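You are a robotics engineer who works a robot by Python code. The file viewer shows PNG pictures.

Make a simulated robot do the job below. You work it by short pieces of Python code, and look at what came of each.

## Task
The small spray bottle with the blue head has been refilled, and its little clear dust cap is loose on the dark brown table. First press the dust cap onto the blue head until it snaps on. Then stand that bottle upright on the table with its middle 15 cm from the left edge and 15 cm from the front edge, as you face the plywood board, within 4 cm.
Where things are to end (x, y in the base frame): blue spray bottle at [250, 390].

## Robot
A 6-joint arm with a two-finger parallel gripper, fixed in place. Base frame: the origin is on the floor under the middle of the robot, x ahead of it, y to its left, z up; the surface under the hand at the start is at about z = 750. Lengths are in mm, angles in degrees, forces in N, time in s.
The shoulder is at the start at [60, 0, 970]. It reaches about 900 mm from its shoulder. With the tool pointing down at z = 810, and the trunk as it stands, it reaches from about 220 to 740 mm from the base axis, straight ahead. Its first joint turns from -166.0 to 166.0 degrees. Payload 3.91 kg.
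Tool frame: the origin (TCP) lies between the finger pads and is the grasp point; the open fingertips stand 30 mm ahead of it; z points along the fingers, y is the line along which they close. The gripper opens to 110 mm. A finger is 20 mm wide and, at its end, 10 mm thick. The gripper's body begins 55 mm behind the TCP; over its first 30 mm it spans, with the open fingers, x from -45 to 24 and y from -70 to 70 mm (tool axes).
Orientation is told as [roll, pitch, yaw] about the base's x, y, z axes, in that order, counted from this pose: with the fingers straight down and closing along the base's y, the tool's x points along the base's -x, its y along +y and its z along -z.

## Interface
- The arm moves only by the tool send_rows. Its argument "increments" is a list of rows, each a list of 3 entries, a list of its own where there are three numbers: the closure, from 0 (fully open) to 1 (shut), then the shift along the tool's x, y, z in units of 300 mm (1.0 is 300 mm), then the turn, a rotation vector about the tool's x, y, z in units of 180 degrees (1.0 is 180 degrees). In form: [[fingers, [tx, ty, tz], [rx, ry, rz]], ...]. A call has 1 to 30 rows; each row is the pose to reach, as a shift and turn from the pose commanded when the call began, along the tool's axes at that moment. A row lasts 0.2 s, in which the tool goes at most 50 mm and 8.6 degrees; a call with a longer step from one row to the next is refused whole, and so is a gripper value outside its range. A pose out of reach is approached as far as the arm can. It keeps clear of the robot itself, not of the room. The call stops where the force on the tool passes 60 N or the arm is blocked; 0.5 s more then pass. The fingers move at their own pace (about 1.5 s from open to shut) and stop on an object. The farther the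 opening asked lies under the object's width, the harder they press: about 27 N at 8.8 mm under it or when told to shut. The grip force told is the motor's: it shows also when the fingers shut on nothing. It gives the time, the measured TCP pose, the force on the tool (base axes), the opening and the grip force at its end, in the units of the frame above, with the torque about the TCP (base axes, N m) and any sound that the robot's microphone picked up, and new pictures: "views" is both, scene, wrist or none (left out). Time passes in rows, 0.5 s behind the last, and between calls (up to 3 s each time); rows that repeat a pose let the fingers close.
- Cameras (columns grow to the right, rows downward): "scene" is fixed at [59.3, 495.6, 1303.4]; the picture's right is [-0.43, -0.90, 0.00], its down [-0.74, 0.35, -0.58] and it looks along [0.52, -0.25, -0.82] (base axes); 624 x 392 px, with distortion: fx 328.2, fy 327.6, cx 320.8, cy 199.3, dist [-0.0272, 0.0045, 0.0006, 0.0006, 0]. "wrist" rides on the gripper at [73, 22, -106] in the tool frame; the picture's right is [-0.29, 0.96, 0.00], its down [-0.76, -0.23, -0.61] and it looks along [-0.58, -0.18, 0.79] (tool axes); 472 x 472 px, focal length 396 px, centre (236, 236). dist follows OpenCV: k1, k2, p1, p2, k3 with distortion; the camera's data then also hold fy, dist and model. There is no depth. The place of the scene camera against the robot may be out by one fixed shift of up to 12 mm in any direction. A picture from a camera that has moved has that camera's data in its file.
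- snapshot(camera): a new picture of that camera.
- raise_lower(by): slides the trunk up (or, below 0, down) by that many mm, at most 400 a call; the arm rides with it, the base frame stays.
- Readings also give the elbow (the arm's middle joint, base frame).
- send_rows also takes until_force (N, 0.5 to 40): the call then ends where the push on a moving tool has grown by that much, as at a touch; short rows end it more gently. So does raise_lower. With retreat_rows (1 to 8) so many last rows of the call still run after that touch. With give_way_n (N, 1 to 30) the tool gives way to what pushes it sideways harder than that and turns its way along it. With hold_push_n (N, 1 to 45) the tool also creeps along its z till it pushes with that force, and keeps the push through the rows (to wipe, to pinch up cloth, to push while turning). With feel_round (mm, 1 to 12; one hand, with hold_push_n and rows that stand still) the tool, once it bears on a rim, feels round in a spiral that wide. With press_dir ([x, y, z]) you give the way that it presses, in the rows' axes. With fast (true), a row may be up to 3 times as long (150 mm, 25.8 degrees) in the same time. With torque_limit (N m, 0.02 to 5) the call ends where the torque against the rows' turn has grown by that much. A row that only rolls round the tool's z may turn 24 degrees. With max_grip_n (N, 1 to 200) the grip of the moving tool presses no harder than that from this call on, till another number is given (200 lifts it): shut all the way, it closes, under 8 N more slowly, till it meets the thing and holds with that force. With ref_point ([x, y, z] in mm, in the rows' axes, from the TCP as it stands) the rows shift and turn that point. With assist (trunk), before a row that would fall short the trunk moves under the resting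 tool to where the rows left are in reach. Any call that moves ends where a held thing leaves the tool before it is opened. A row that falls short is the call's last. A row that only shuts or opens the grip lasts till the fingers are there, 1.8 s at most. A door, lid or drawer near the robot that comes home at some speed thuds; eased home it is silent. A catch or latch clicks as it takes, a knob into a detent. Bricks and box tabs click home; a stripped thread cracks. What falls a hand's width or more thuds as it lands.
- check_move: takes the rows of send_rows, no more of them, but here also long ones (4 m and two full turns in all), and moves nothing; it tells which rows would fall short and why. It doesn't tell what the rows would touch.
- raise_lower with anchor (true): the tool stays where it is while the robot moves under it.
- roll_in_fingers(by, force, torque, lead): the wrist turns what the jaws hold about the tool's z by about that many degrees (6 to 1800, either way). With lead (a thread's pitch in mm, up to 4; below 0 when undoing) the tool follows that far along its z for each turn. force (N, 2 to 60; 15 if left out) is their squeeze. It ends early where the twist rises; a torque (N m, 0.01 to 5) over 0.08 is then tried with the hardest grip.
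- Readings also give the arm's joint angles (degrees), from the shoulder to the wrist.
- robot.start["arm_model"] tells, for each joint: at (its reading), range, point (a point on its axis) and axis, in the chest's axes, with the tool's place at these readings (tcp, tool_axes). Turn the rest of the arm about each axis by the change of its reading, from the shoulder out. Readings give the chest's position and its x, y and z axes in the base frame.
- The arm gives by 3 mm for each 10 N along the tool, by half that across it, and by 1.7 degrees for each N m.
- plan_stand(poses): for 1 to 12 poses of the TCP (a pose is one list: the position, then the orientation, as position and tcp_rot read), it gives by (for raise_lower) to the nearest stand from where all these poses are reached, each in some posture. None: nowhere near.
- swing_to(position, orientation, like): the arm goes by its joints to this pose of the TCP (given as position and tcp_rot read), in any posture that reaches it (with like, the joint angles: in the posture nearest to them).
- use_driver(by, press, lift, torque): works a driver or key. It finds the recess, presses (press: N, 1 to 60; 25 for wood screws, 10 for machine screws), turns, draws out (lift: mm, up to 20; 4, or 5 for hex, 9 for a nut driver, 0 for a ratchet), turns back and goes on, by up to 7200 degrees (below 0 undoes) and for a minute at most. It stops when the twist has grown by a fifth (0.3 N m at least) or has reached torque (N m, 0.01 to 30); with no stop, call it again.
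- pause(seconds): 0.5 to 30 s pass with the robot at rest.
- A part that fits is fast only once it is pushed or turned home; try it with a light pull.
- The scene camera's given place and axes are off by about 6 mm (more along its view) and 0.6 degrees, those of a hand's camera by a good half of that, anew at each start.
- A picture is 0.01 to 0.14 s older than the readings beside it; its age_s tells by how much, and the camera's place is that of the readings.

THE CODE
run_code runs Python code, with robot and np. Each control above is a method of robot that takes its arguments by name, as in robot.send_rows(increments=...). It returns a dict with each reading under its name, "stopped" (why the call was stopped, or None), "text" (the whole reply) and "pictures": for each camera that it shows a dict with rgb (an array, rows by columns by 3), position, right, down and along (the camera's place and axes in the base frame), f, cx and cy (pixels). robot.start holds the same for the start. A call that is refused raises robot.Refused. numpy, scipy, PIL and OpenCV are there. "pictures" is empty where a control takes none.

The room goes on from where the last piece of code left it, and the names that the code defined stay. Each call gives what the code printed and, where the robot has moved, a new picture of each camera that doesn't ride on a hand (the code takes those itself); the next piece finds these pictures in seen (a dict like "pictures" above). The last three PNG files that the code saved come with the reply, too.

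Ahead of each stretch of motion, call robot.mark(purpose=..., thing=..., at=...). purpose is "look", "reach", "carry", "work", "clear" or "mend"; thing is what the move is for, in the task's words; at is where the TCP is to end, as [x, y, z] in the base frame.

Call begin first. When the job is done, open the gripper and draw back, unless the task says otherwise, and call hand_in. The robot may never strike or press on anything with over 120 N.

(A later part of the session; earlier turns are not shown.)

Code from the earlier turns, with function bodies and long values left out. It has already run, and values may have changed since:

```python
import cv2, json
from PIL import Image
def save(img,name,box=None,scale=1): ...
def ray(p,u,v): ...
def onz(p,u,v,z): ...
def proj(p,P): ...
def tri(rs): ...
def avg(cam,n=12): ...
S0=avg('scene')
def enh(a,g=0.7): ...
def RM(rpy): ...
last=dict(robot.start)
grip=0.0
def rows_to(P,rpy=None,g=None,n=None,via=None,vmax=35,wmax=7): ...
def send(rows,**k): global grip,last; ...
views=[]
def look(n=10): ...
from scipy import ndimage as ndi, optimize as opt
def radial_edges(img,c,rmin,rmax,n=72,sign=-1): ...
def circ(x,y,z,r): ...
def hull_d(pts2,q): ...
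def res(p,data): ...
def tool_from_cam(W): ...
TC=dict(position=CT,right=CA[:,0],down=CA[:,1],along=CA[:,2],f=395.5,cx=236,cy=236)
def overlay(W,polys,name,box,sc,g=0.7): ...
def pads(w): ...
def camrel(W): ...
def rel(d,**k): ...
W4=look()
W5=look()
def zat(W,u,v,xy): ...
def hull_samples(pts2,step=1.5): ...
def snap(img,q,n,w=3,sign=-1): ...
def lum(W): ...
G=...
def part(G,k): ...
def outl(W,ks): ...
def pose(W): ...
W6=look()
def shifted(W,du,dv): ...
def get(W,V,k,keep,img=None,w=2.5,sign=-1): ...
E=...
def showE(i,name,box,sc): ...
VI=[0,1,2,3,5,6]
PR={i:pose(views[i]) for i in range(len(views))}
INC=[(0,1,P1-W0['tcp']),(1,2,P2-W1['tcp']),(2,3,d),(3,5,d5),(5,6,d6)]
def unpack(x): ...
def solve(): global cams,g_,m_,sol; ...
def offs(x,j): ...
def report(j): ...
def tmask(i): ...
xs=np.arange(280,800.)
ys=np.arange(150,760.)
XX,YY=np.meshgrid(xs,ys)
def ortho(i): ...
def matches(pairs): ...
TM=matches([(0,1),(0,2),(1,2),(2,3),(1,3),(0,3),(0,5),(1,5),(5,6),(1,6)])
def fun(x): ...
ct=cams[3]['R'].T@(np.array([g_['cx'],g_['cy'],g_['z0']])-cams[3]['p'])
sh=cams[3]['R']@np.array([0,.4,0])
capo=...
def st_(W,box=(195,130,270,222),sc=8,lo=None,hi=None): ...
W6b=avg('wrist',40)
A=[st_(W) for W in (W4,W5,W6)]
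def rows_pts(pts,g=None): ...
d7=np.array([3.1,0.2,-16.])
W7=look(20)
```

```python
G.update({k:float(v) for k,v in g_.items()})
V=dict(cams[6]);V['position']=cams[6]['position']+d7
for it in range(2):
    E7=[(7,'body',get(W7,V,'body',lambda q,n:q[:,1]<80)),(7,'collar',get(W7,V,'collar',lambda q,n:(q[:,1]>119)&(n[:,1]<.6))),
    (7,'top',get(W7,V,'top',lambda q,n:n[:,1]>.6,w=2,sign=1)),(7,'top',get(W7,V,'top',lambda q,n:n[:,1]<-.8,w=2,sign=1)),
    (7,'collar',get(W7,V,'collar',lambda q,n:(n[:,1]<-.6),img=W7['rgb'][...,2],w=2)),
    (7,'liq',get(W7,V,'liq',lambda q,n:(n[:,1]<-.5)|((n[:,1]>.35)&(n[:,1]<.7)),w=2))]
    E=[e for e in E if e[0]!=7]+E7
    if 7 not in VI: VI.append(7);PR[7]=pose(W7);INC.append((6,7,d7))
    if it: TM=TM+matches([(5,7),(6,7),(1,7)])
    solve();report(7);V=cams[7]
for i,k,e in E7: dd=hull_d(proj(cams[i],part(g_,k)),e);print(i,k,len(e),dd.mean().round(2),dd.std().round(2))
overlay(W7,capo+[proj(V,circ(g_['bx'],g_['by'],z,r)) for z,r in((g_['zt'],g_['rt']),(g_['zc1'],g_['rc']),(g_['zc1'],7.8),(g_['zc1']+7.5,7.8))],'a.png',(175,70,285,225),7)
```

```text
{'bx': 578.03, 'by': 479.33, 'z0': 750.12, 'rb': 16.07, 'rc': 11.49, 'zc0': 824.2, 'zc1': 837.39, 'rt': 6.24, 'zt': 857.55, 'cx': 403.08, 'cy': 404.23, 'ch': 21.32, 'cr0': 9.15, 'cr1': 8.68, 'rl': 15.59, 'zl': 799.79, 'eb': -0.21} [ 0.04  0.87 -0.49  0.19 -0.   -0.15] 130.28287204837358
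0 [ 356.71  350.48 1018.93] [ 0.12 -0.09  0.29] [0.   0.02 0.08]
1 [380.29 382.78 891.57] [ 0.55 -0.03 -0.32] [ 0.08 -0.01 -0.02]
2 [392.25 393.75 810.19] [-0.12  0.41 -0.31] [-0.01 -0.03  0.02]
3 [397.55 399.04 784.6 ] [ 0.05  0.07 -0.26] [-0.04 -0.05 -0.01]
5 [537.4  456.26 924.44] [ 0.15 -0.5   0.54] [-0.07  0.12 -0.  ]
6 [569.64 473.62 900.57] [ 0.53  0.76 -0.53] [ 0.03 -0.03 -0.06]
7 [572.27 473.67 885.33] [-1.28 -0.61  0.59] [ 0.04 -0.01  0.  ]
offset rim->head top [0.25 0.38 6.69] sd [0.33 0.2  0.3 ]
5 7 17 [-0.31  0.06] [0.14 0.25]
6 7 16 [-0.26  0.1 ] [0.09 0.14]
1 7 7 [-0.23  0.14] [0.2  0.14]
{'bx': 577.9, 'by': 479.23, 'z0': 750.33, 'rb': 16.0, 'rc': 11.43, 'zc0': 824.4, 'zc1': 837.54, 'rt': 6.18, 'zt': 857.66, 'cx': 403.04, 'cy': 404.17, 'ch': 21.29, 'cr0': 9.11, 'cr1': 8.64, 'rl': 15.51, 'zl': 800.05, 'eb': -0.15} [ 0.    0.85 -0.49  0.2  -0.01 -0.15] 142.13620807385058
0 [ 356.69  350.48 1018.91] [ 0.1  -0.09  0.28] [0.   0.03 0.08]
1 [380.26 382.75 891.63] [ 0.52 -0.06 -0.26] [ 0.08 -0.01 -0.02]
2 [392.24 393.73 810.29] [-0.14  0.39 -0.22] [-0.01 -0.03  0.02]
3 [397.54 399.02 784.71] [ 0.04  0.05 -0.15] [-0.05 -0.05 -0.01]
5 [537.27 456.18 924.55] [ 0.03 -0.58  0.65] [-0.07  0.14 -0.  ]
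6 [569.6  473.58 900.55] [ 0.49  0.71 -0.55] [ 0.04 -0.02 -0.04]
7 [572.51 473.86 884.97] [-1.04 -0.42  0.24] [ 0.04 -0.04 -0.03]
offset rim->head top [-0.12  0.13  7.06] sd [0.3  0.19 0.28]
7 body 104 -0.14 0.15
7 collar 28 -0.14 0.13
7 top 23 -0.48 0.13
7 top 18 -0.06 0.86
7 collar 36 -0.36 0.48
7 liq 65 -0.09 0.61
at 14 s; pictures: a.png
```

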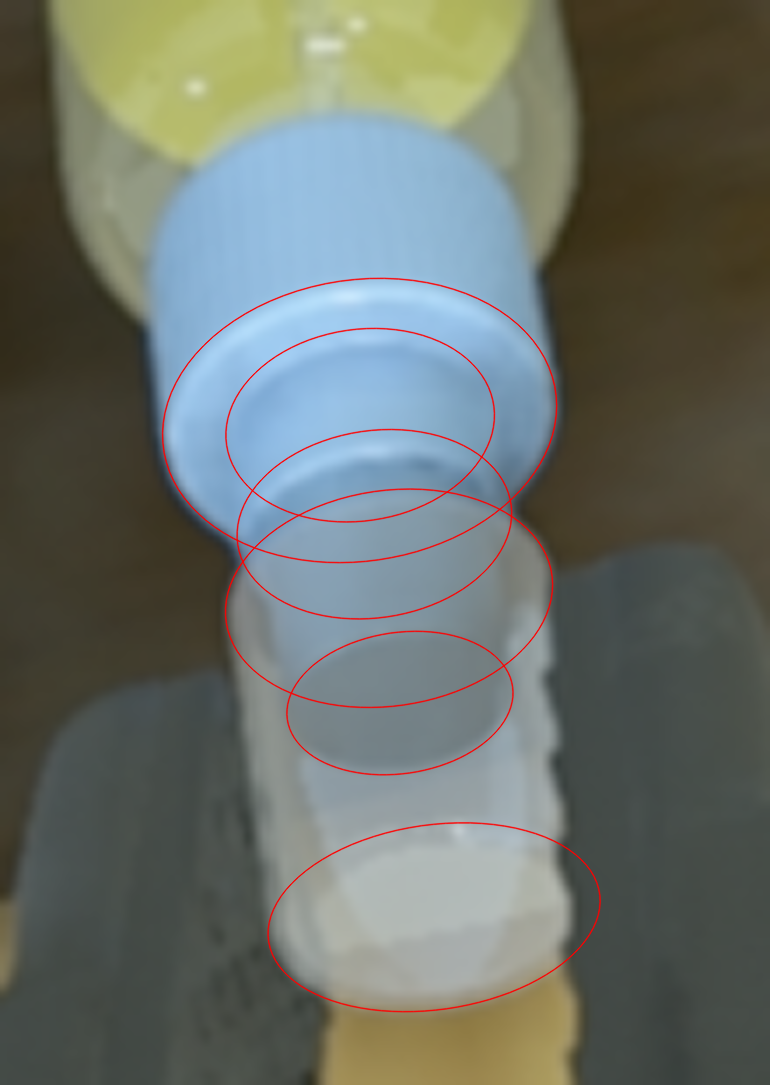

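```python
out=np.array([np.cos(np.radians(43)),np.sin(np.radians(43)),0])
robot.mark(purpose='work',thing='clear dust cap',at=(cams[7]['p']+[0,0,-12.5]).round(1).tolist())
zs=[1.5,3,4.5,6,7.5,9,10,11,12,13,14,15,16,17,18]
pts=[np.array([0.1,-0.1,-z])+out*max(0,z-11)*0.13 for z in zs]
r=send(rows_pts(pts),until_force=16)
print(r['text'])
W8=look(20)
overlay(W8,capo,'c.png',(175,70,285,225),7)
save(enh(W8['rgb']),'a.png',(175,70,285,225),7)
save(enh(W8['S']['rgb']),'b.png',(185,95,275,185),10)
```

```text
time: 17.4
position: [573.5, 474.3, 872.7]
tcp_rot: [-0.1, -25.2, 43.0]
ft_force: [-2.5, -1.0, 12.1]
ft_torque: [-0.02, 0.03, 0.01]
grip_width: 16.4
grip_force: 14.7
joint angles: [-42.6, 59.1, 0.0, 47.2, 0.1, 48.5, -0.4]
 | stopped: None
{"joints allow a turn about the tool's z of": [170.0, -170.0], 'heard': 'snap'}
time: 17.4
position: [573.5, 474.3, 872.7]
tcp_rot: [-0.1, -25.2, 43.0]
ft_force: [-2.5, -1.0, 12.1]
ft_torque: [-0.02, 0.03, 0.01]
grip_width: 16.4
grip_force: 14.7
joint angles: [-42.6, 59.1, 0.0, 47.2, 0.1, 48.5, -0.4]
elbow: [281.0, 202.6, 1184.1]
joints allow a turn about the tool's z of: [170.0, -170.0]
trunk travel left (down, up): [-410.0, 180.0]
chest position: [-1.1, -0.0, 969.3]
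chest axes: [[1.0, -0.0001, -0.0001], [0.0001, 1.0, -0.0009], [0.0001, 0.0009, 1.0]]
heard: snap
at 17 s; pictures: scene, c.png, a.png, b.png
```

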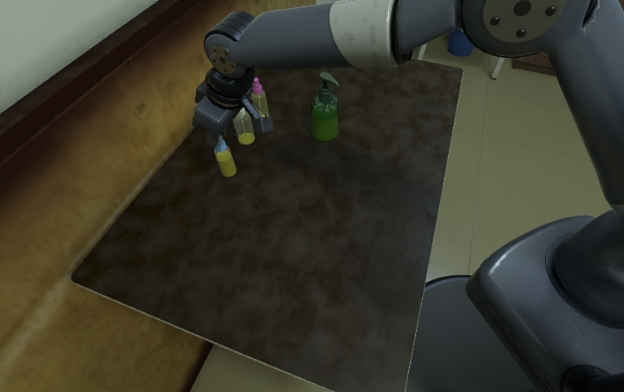

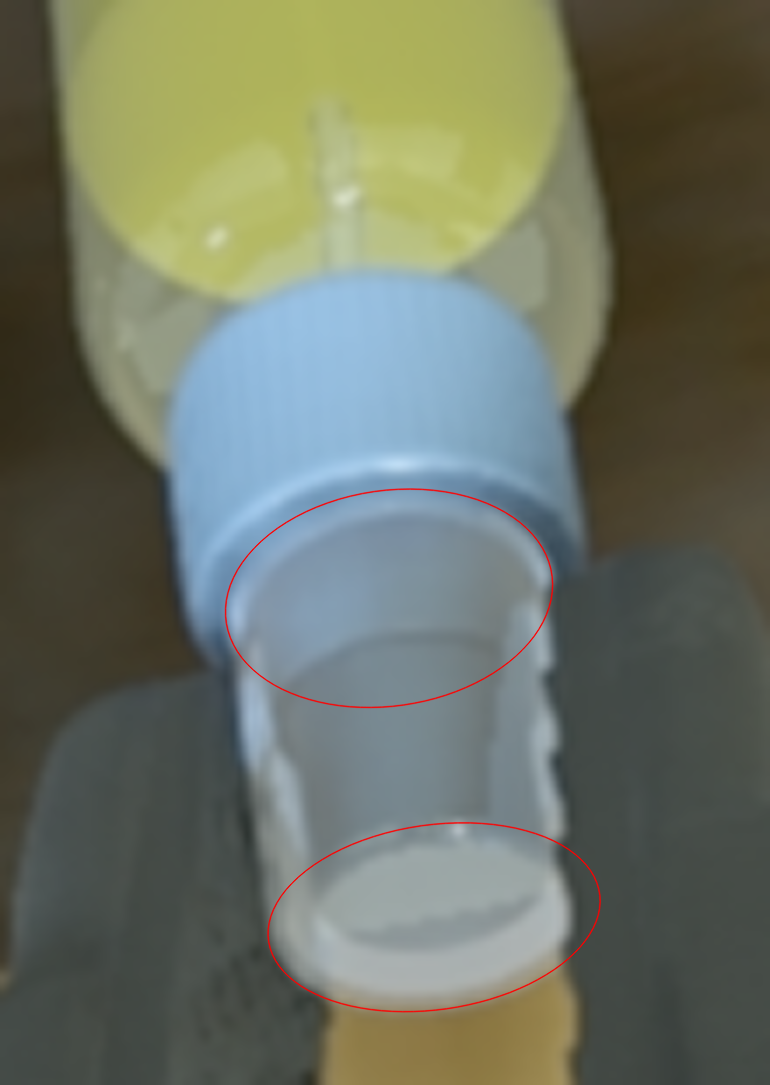

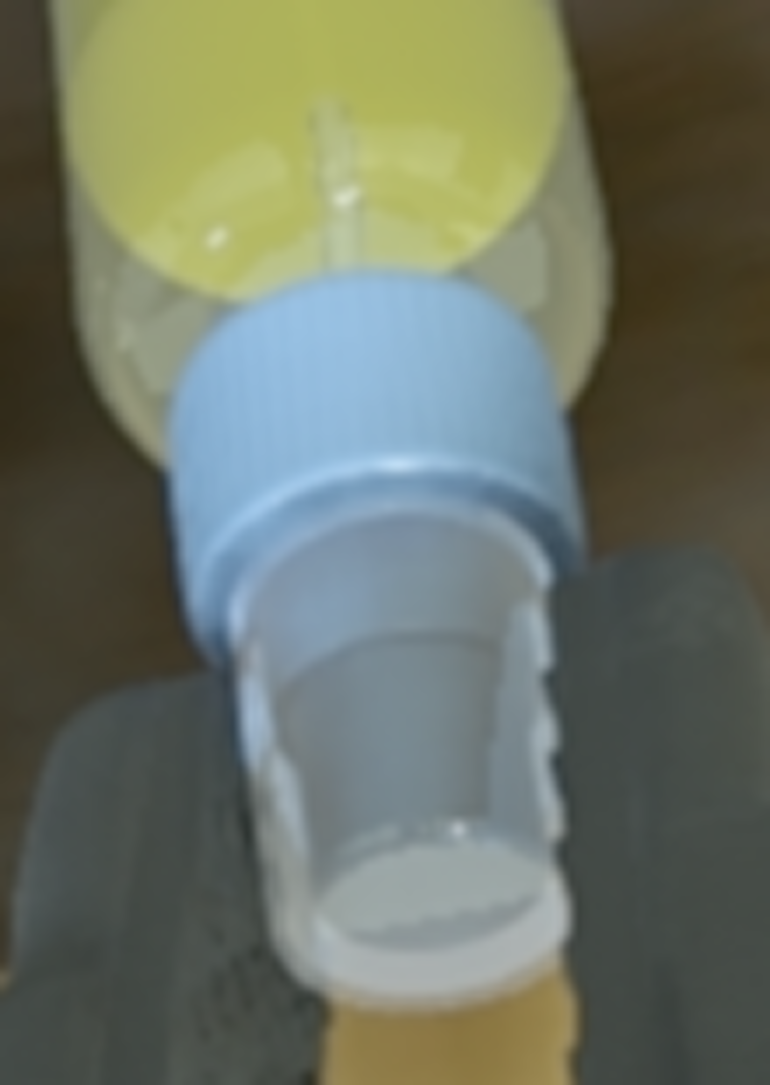

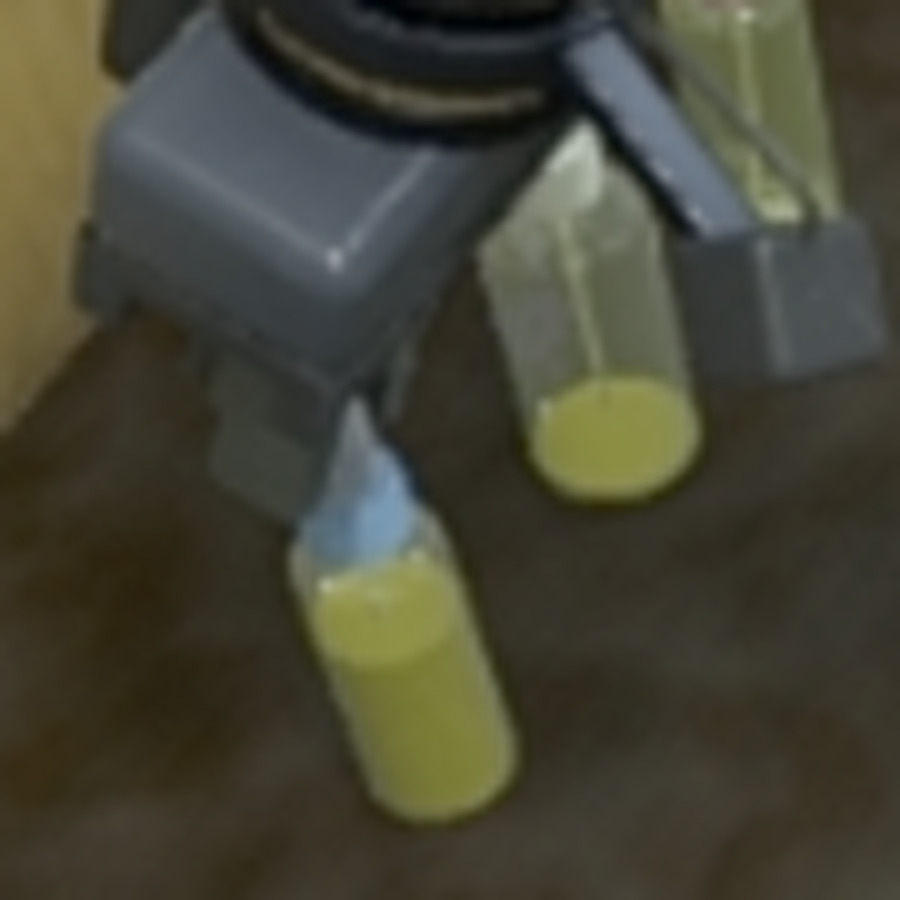

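```python
robot.mark(purpose='work',thing='clear dust cap',at=[573.3,474.3,880])
r=send(rows_pts([[0,0,z] for z in (2,5,8,11,13)]))
print(r['text'])
W9=look(20)
Image.fromarray(np.hstack([cv2.resize(enh(W['rgb'])[0:225,165:295],None,fx=5,fy=5,interpolation=cv2.INTER_CUBIC) for W in (W8,W9)]).clip(0,255).astype(np.uint8)).save('a.png')
save(enh(W9['S']['rgb']),'b.png',(185,95,275,185),10)
# table edges from the scene picture, for a check of the goal
L0=lum(S0)
def edge_pts(a,b,n=30):
    q=np.linspace(a,b,n);t=(np.array(b)-a)/np.linalg.norm(np.array(b,float)-a);nn=np.tile([t[1],-t[0]],(n,1))
    return snap(L0,q,nn,w=4,sign=0)
def line(e):
    P=np.array([onz(S0,u,v,750.3)[:2] for u,v in e]);m=P.mean(0);n=np.linalg.svd(P-m)[2][1];return m,n,np.std((P-m)@n)
print('scene cap base',onz(S0,275+388/24-.5,202+450/24-.5,750.3),'true',g_['cx'],g_['cy'])
for nm,a,b in(('left',(85,287),(325,388)),('front',(460,85),(427,275))):
    m,n,s=line(edge_pts(a,b));print(nm,m,n,s,'goal distance',abs((np.array([250,390])-[9,1]-m)@n))
```

```text
time: 18.6
position: [575.0, 474.1, 879.8]
tcp_rot: [-0.1, -24.8, 43.0]
ft_force: [0.6, 1.0, -0.3]
ft_torque: [0.0, 0.01, -0.01]
grip_width: 16.4
grip_force: 14.3
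joint angles: [-42.6, 58.7, 0.0, 46.6, 0.2, 49.8, -0.5]
 | stopped: None
{"joints allow a turn about the tool's z of": [170.0, -170.0]}
time: 18.6
position: [575.0, 474.1, 879.8]
tcp_rot: [-0.1, -24.8, 43.0]
ft_force: [0.6, 1.0, -0.3]
ft_torque: [0.0, 0.01, -0.01]
grip_width: 16.4
grip_force: 14.3
joint angles: [-42.6, 58.7, 0.0, 46.6, 0.2, 49.8, -0.5]
elbow: [276.6, 200.1, 1184.9]
joints allow a turn about the tool's z of: [170.0, -170.0]
trunk travel left (down, up): [-410.0, 180.0]
chest position: [1.4, 1.8, 970.2]
chest axes: [[1.0, 0.0, -0.0009], [0.0, 1.0, -0.0015], [0.0009, 0.0015, 1.0]]
scene cap base [393.366445   403.45383147 750.3       ] true 403.04324044367127 404.16801121478824
left [252.62021913 616.67565811] [-0.70496386  0.70924323] 0.17239870736031035 goal distance 153.2855838905007
front [363.17226937  50.54198046] [0.706833   0.70738046] 0.37403703807865646 goal distance 153.0631973510498
at 19 s; pictures: scene, a.png, b.png
```

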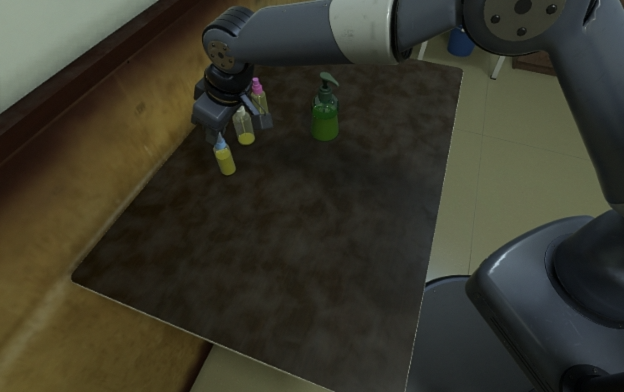

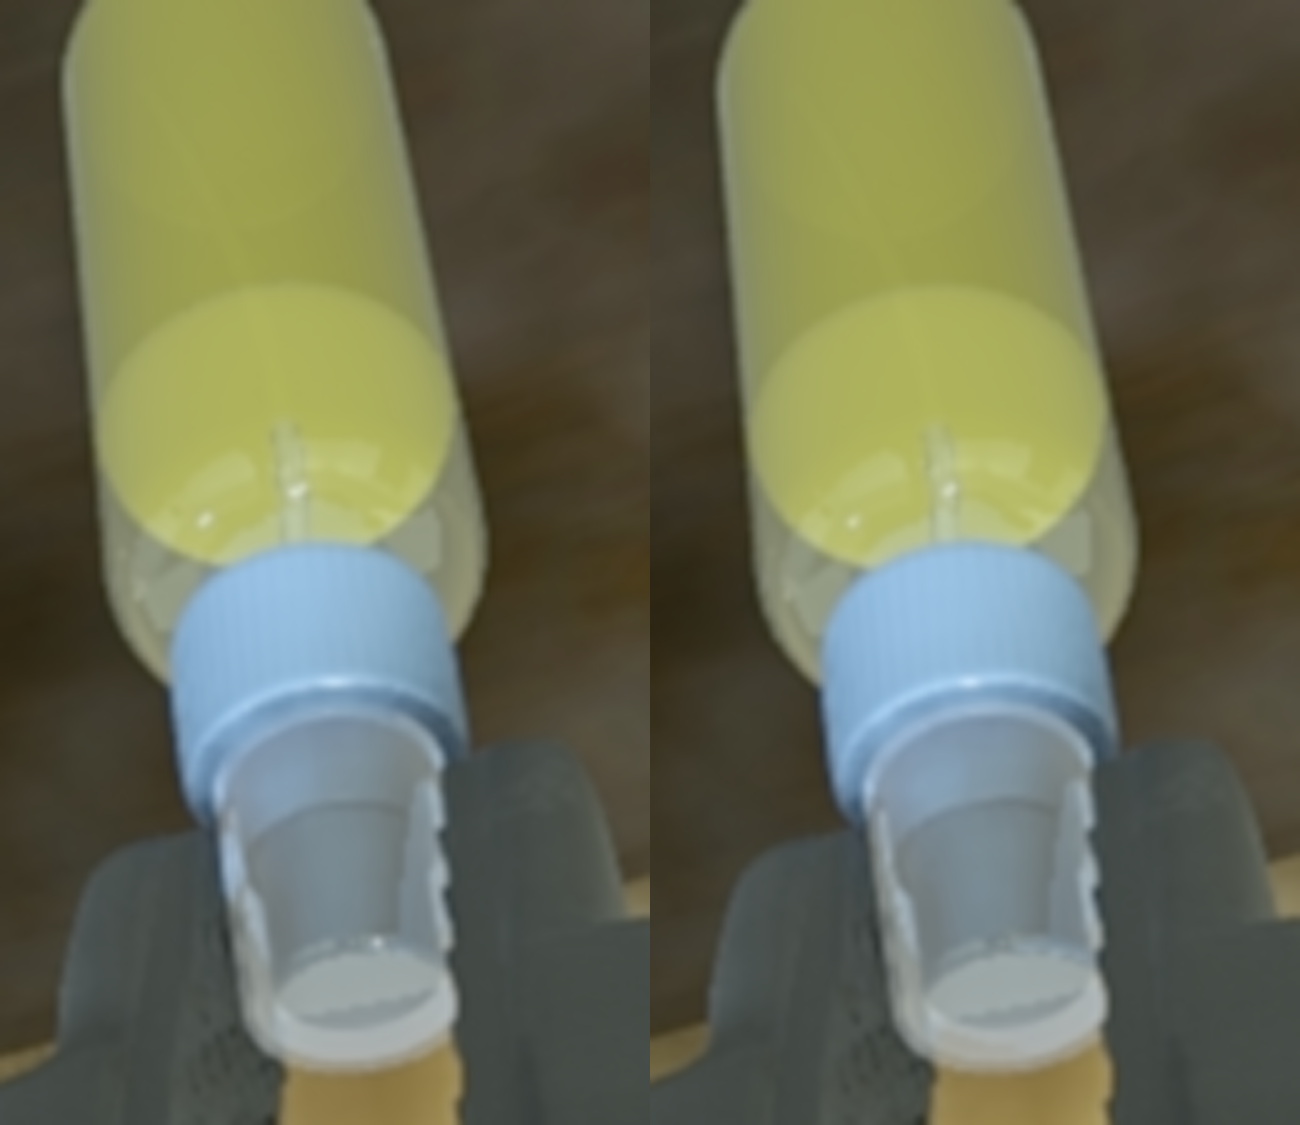

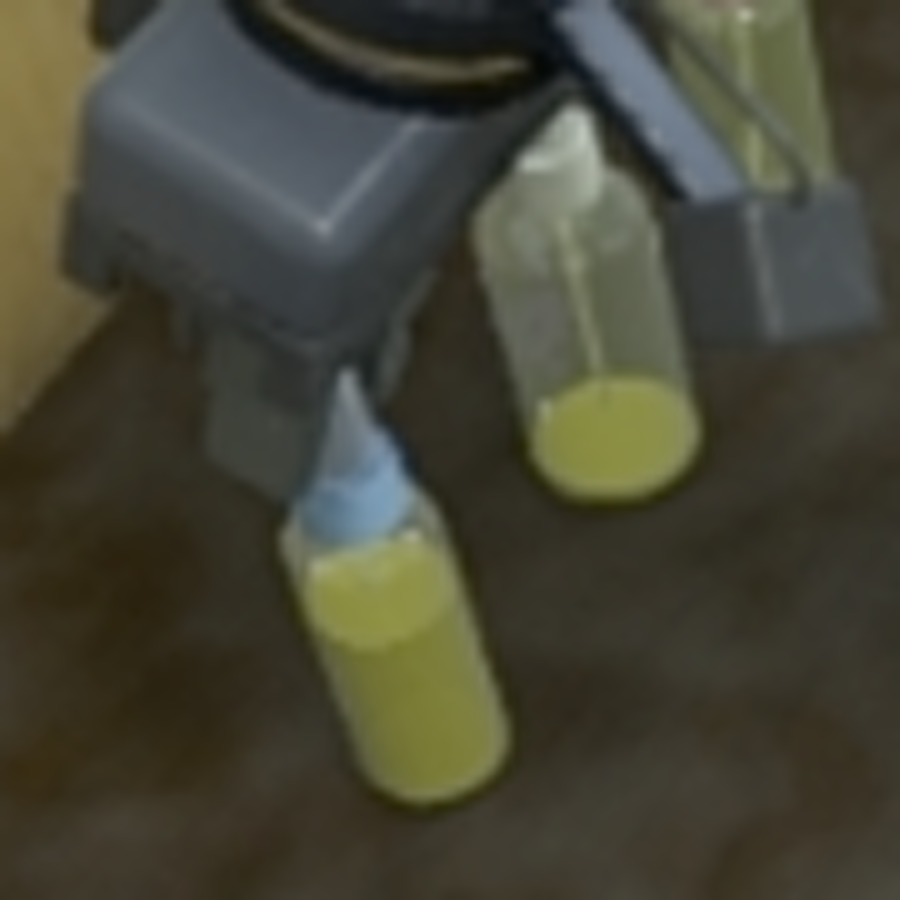

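```python
p9=pose(W9)[0];print(p9)
Pend=np.array([243.5,384.8,872.5])
dd=Pend+[0,0,9]-p9
p0=np.array(last['position'])
rows=rel(dd,via=[p0+[-15,-4,22],p0+dd+[15,4,22]],n=20)
cm=robot.check_move(increments=rows)['text'];print(cm)
if 'every row' in cm:
    robot.mark(purpose='carry',thing='blue spray bottle',at=Pend.tolist())
    r=send(rows)
    W10=look(10)
    save(enh(W10['rgb']),'a.png',None,2)
```

```text
[574.21213541 474.22513636 879.26270882]
every row is in reach
time: 22.9
position: [243.0, 384.6, 880.7]
tcp_rot: [-0.2, -24.8, 43.0]
ft_force: [0.3, -0.1, -0.7]
ft_torque: [0.03, -0.05, -0.05]
grip_width: 16.4
grip_force: 14.3
joint angles: [-69.7, 23.2, 0.0, 108.8, -24.2, 27.6, 46.3]
 | stopped: None
{"joints allow a turn about the tool's z of": [120.0, -220.0]}
at 23 s; pictures: scene, a.png
```

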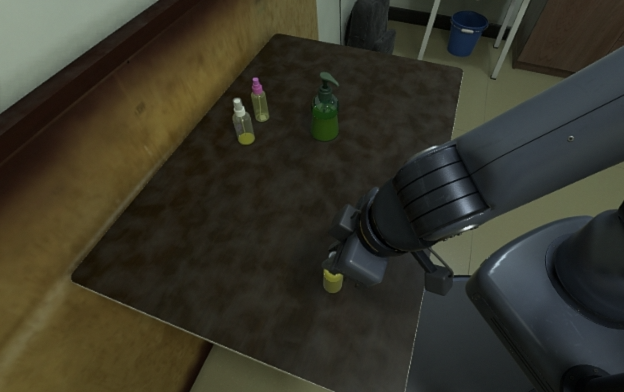

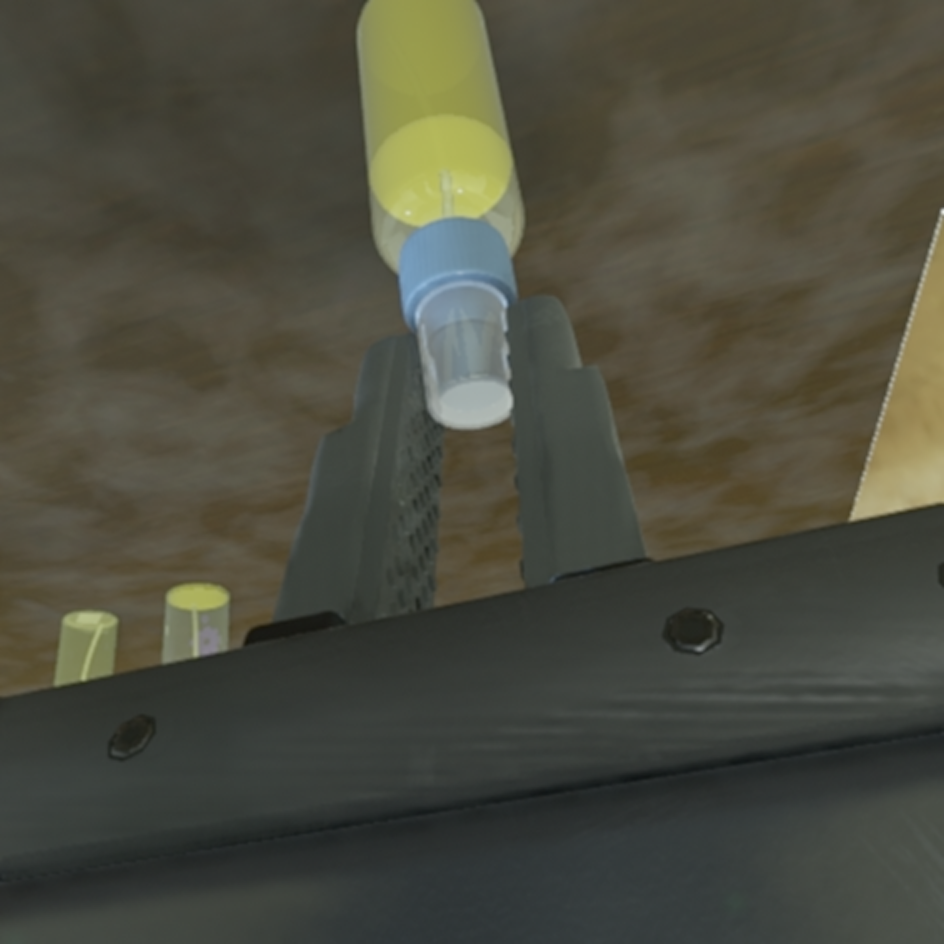

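```python
robot.mark(purpose='carry',thing='blue spray bottle',at=Pend.tolist())
r=send(rows_pts([[0,0,-z] for z in (2,4,6,7.5,8.5,9.5,10.5,11.5)]),until_force=2.5)
```

```text
time: 25.1
position: [241.2, 383.8, 874.6]
tcp_rot: [-0.2, -24.8, 43.0]
ft_force: [-0.7, -0.2, -0.9]
ft_torque: [-0.01, 0.01, 0.0]
grip_width: 16.4
grip_force: 14.1
joint angles: [-69.9, 24.3, 0.0, 109.3, -25.6, 26.2, 48.0]
 | stopped: stopped in row 8: the force on the tool changed by as much as was asked; the commanded pose now lies on the row's line, as far along as the tool got
{"joints allow a turn about the tool's z of": [120.0, -220.0], 'stopped in row 8': "the force on the tool changed by as much as was asked; the commanded pose now lies on the row's line, as far along as the tool got"}
at 25 s; pictures: scene
```

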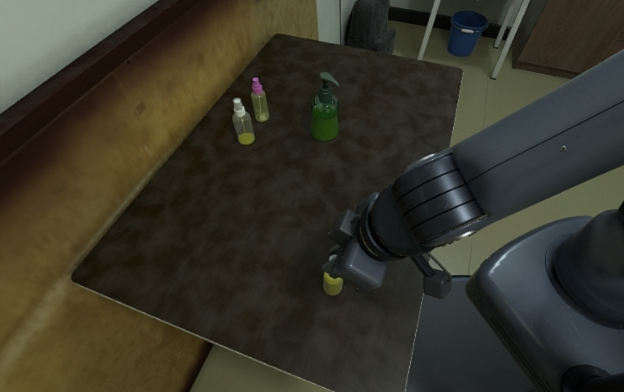

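```python
p0=np.array(last['position'])
back=np.array([-22,-20,110.])
robot.mark(purpose='clear',thing='blue spray bottle',at=(p0+back).round(1).tolist())
rows=rows_pts([[0,0,-.7]],1.0)+rows_pts([[0,0,-.8]],.8)+rows_pts([[0,0,-.8]],.65)
for t in np.linspace(0,1,8)[1:]:
    s=3*t*t-2*t**3
    rows+=rows_pts([back*s],float(.65+.35*t))
r=send(rows)
W11=look(10)
save(enh(W11['rgb']),'a.png',None,2)
save(enh(W11['S']['rgb']),'b.png',(280,225,380,315),9)
```

```text
time: 27.9
position: [221.6, 363.2, 982.4]
tcp_rot: [-0.3, -24.6, 43.1]
ft_force: [-0.9, -0.1, -0.3]
ft_torque: [0.02, 0.03, -0.03]
grip_width: 0.0
grip_force: 10.0
joint angles: [-72.1, 8.8, 0.0, 105.4, -16.9, 45.2, 38.8]
 | stopped: None
{"joints allow a turn about the tool's z of": [130.0, -210.0]}
at 28 s; pictures: scene, a.png, b.png
```

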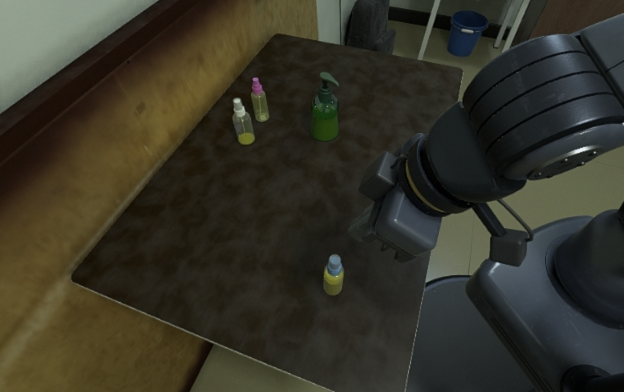

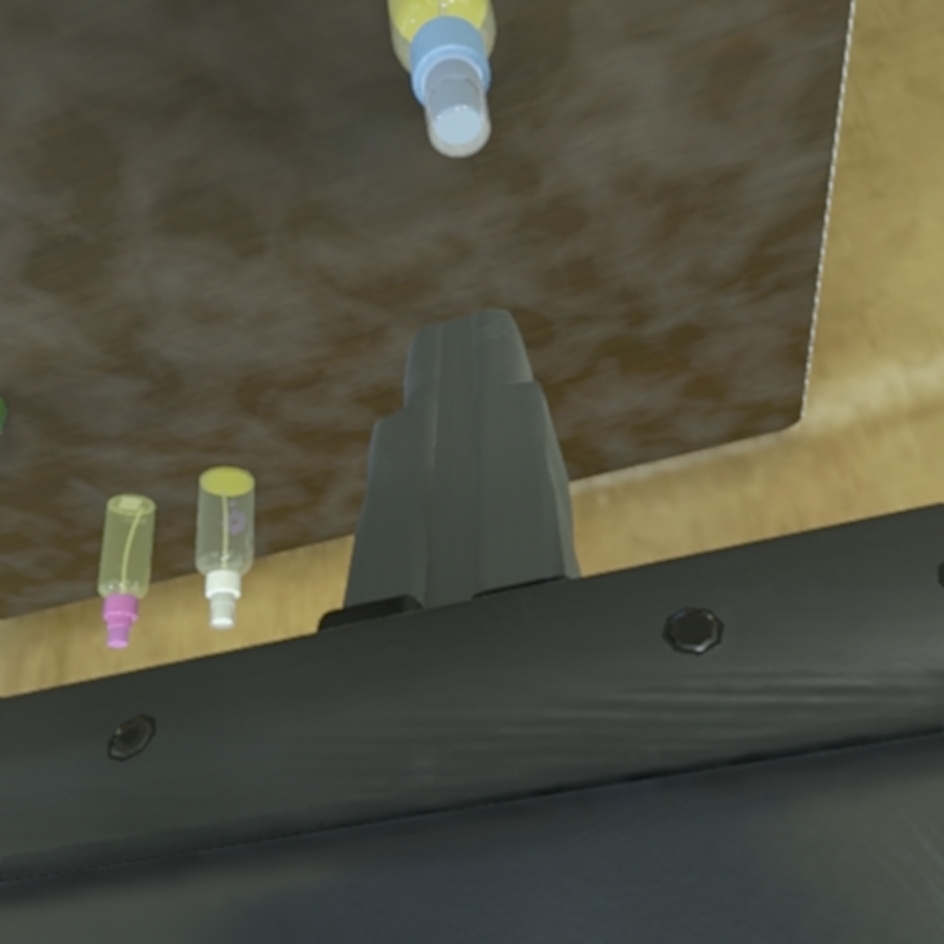

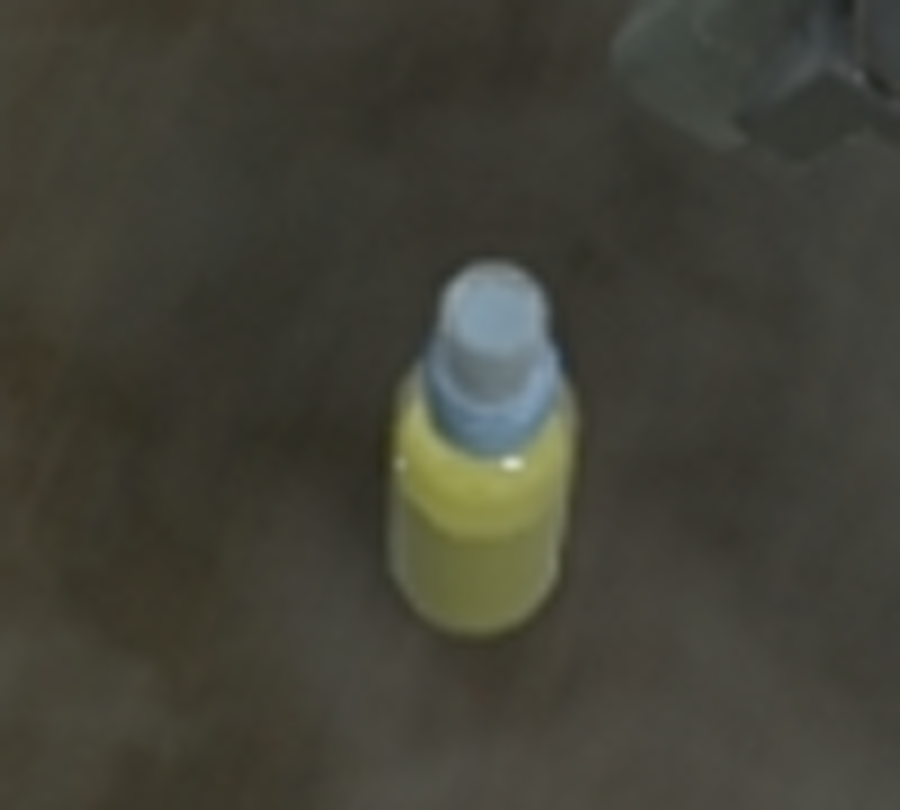

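```python
robot.mark(purpose='mend',thing='gripper',at=list(last['position']))
send([[0.0,[0,0,0],[0,0,0]]])
W12=look(15)
top=onz(W12,229.5,63.5,859.5);print('cap top by wrist',top)
bs=onz(W12['S'],280+475/9-.5,225+555/9-.5,750.3);print('base by scene',bs)
for nm,a,b in(('left',(85,287),(325,388)),('front',(460,85),(427,275))):
    m,n,s=line(edge_pts(a,b));print(nm,abs((bs[:2]-m)@n))
x,y=top[:2]
overlay(W12,[proj(W12,circ(x,y,z,r)) for z,r in((859.5,8.6),(838.2,9.1),(837.6,11.4))],'a.png',(180,0,275,90),10)
save(enh(W12['rgb']),'b.png',(180,0,275,90),10)
Image.fromarray(np.hstack([cv2.resize(enh(S['rgb'])[60:190,200:360],None,fx=4,fy=4,interpolation=cv2.INTER_CUBIC) for S in (S0,W12['S'])]).clip(0,255).astype(np.uint8)).save('c.png')
```

```text
time: 29.4
position: [221.5, 363.9, 981.8]
tcp_rot: [0.1, -24.8, 43.0]
ft_force: [-0.4, 0.6, -0.3]
mean force: [0.13, 0.02, 0.16]
ft_torque: [0.0, -0.02, 0.01]
grip_width: 110.0
grip_force: 0.0
joint angles: [-72.1, 8.7, 0.0, 105.6, -16.8, 44.9, 38.8]
 | stopped: None
{'mean force': [0.13, 0.02, 0.16], "joints allow a turn about the tool's z of": [130.0, -210.0]}
cap top by wrist [246.47227357 390.49812625 859.5       ]
base by scene [237.42163231 389.23604127 750.3       ]
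left 150.59555331458975
front 150.70085997373906
at 29 s; pictures: scene, a.png, b.png, c.png
```

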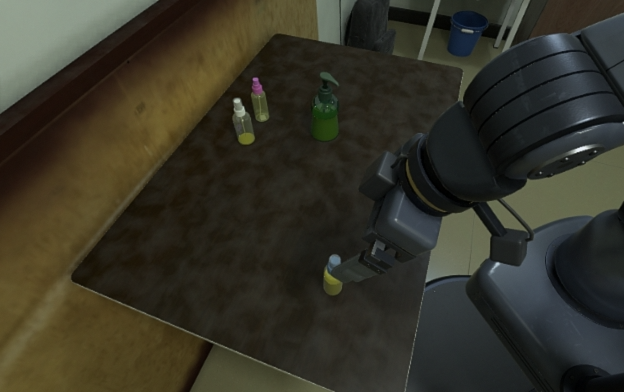

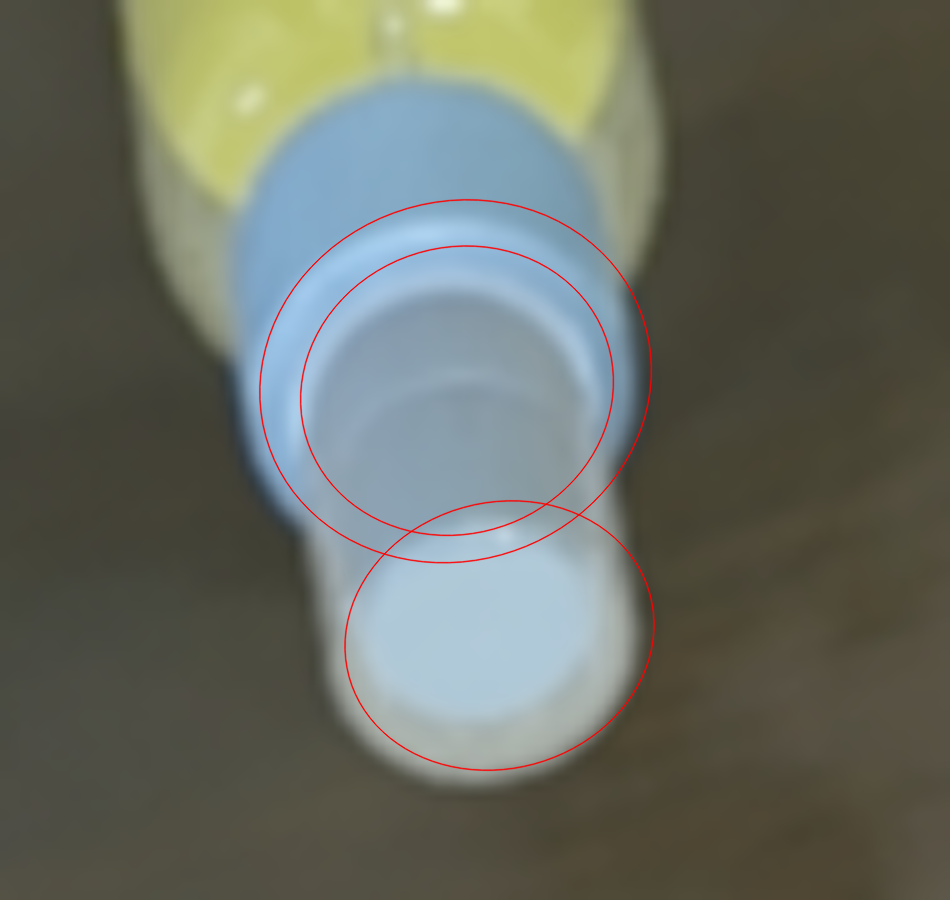

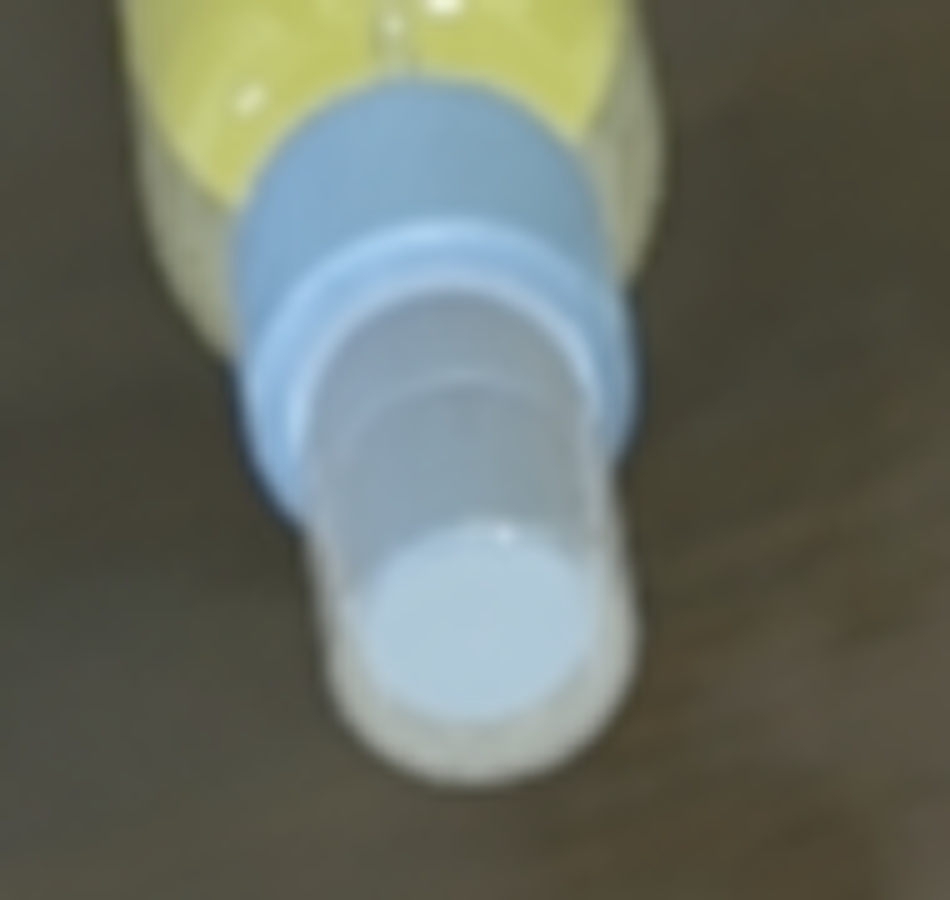

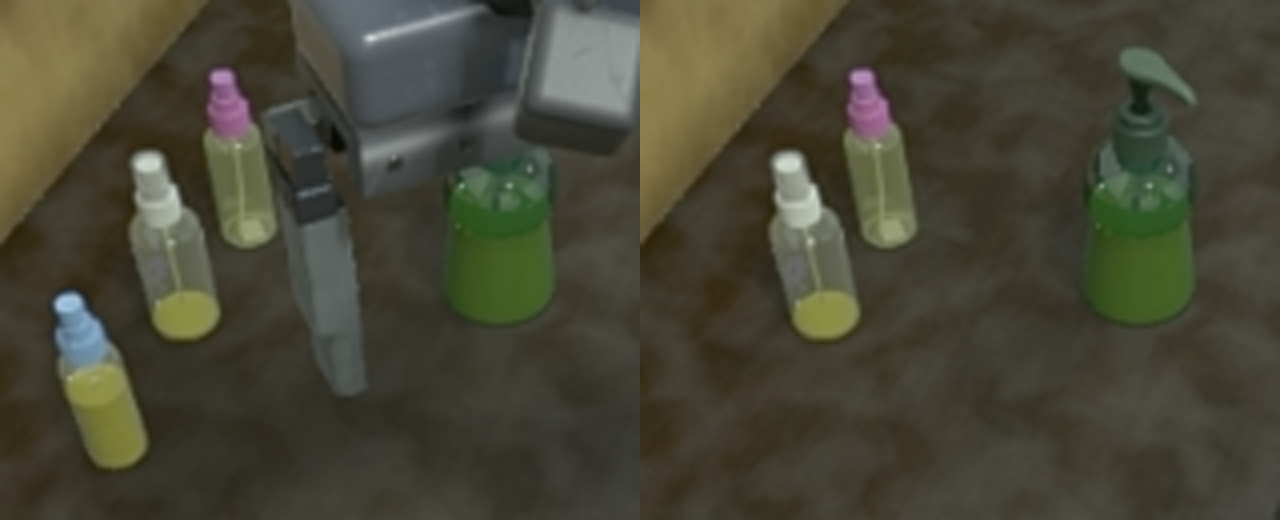

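Request:
hand_in()

```text
Handed in.
```

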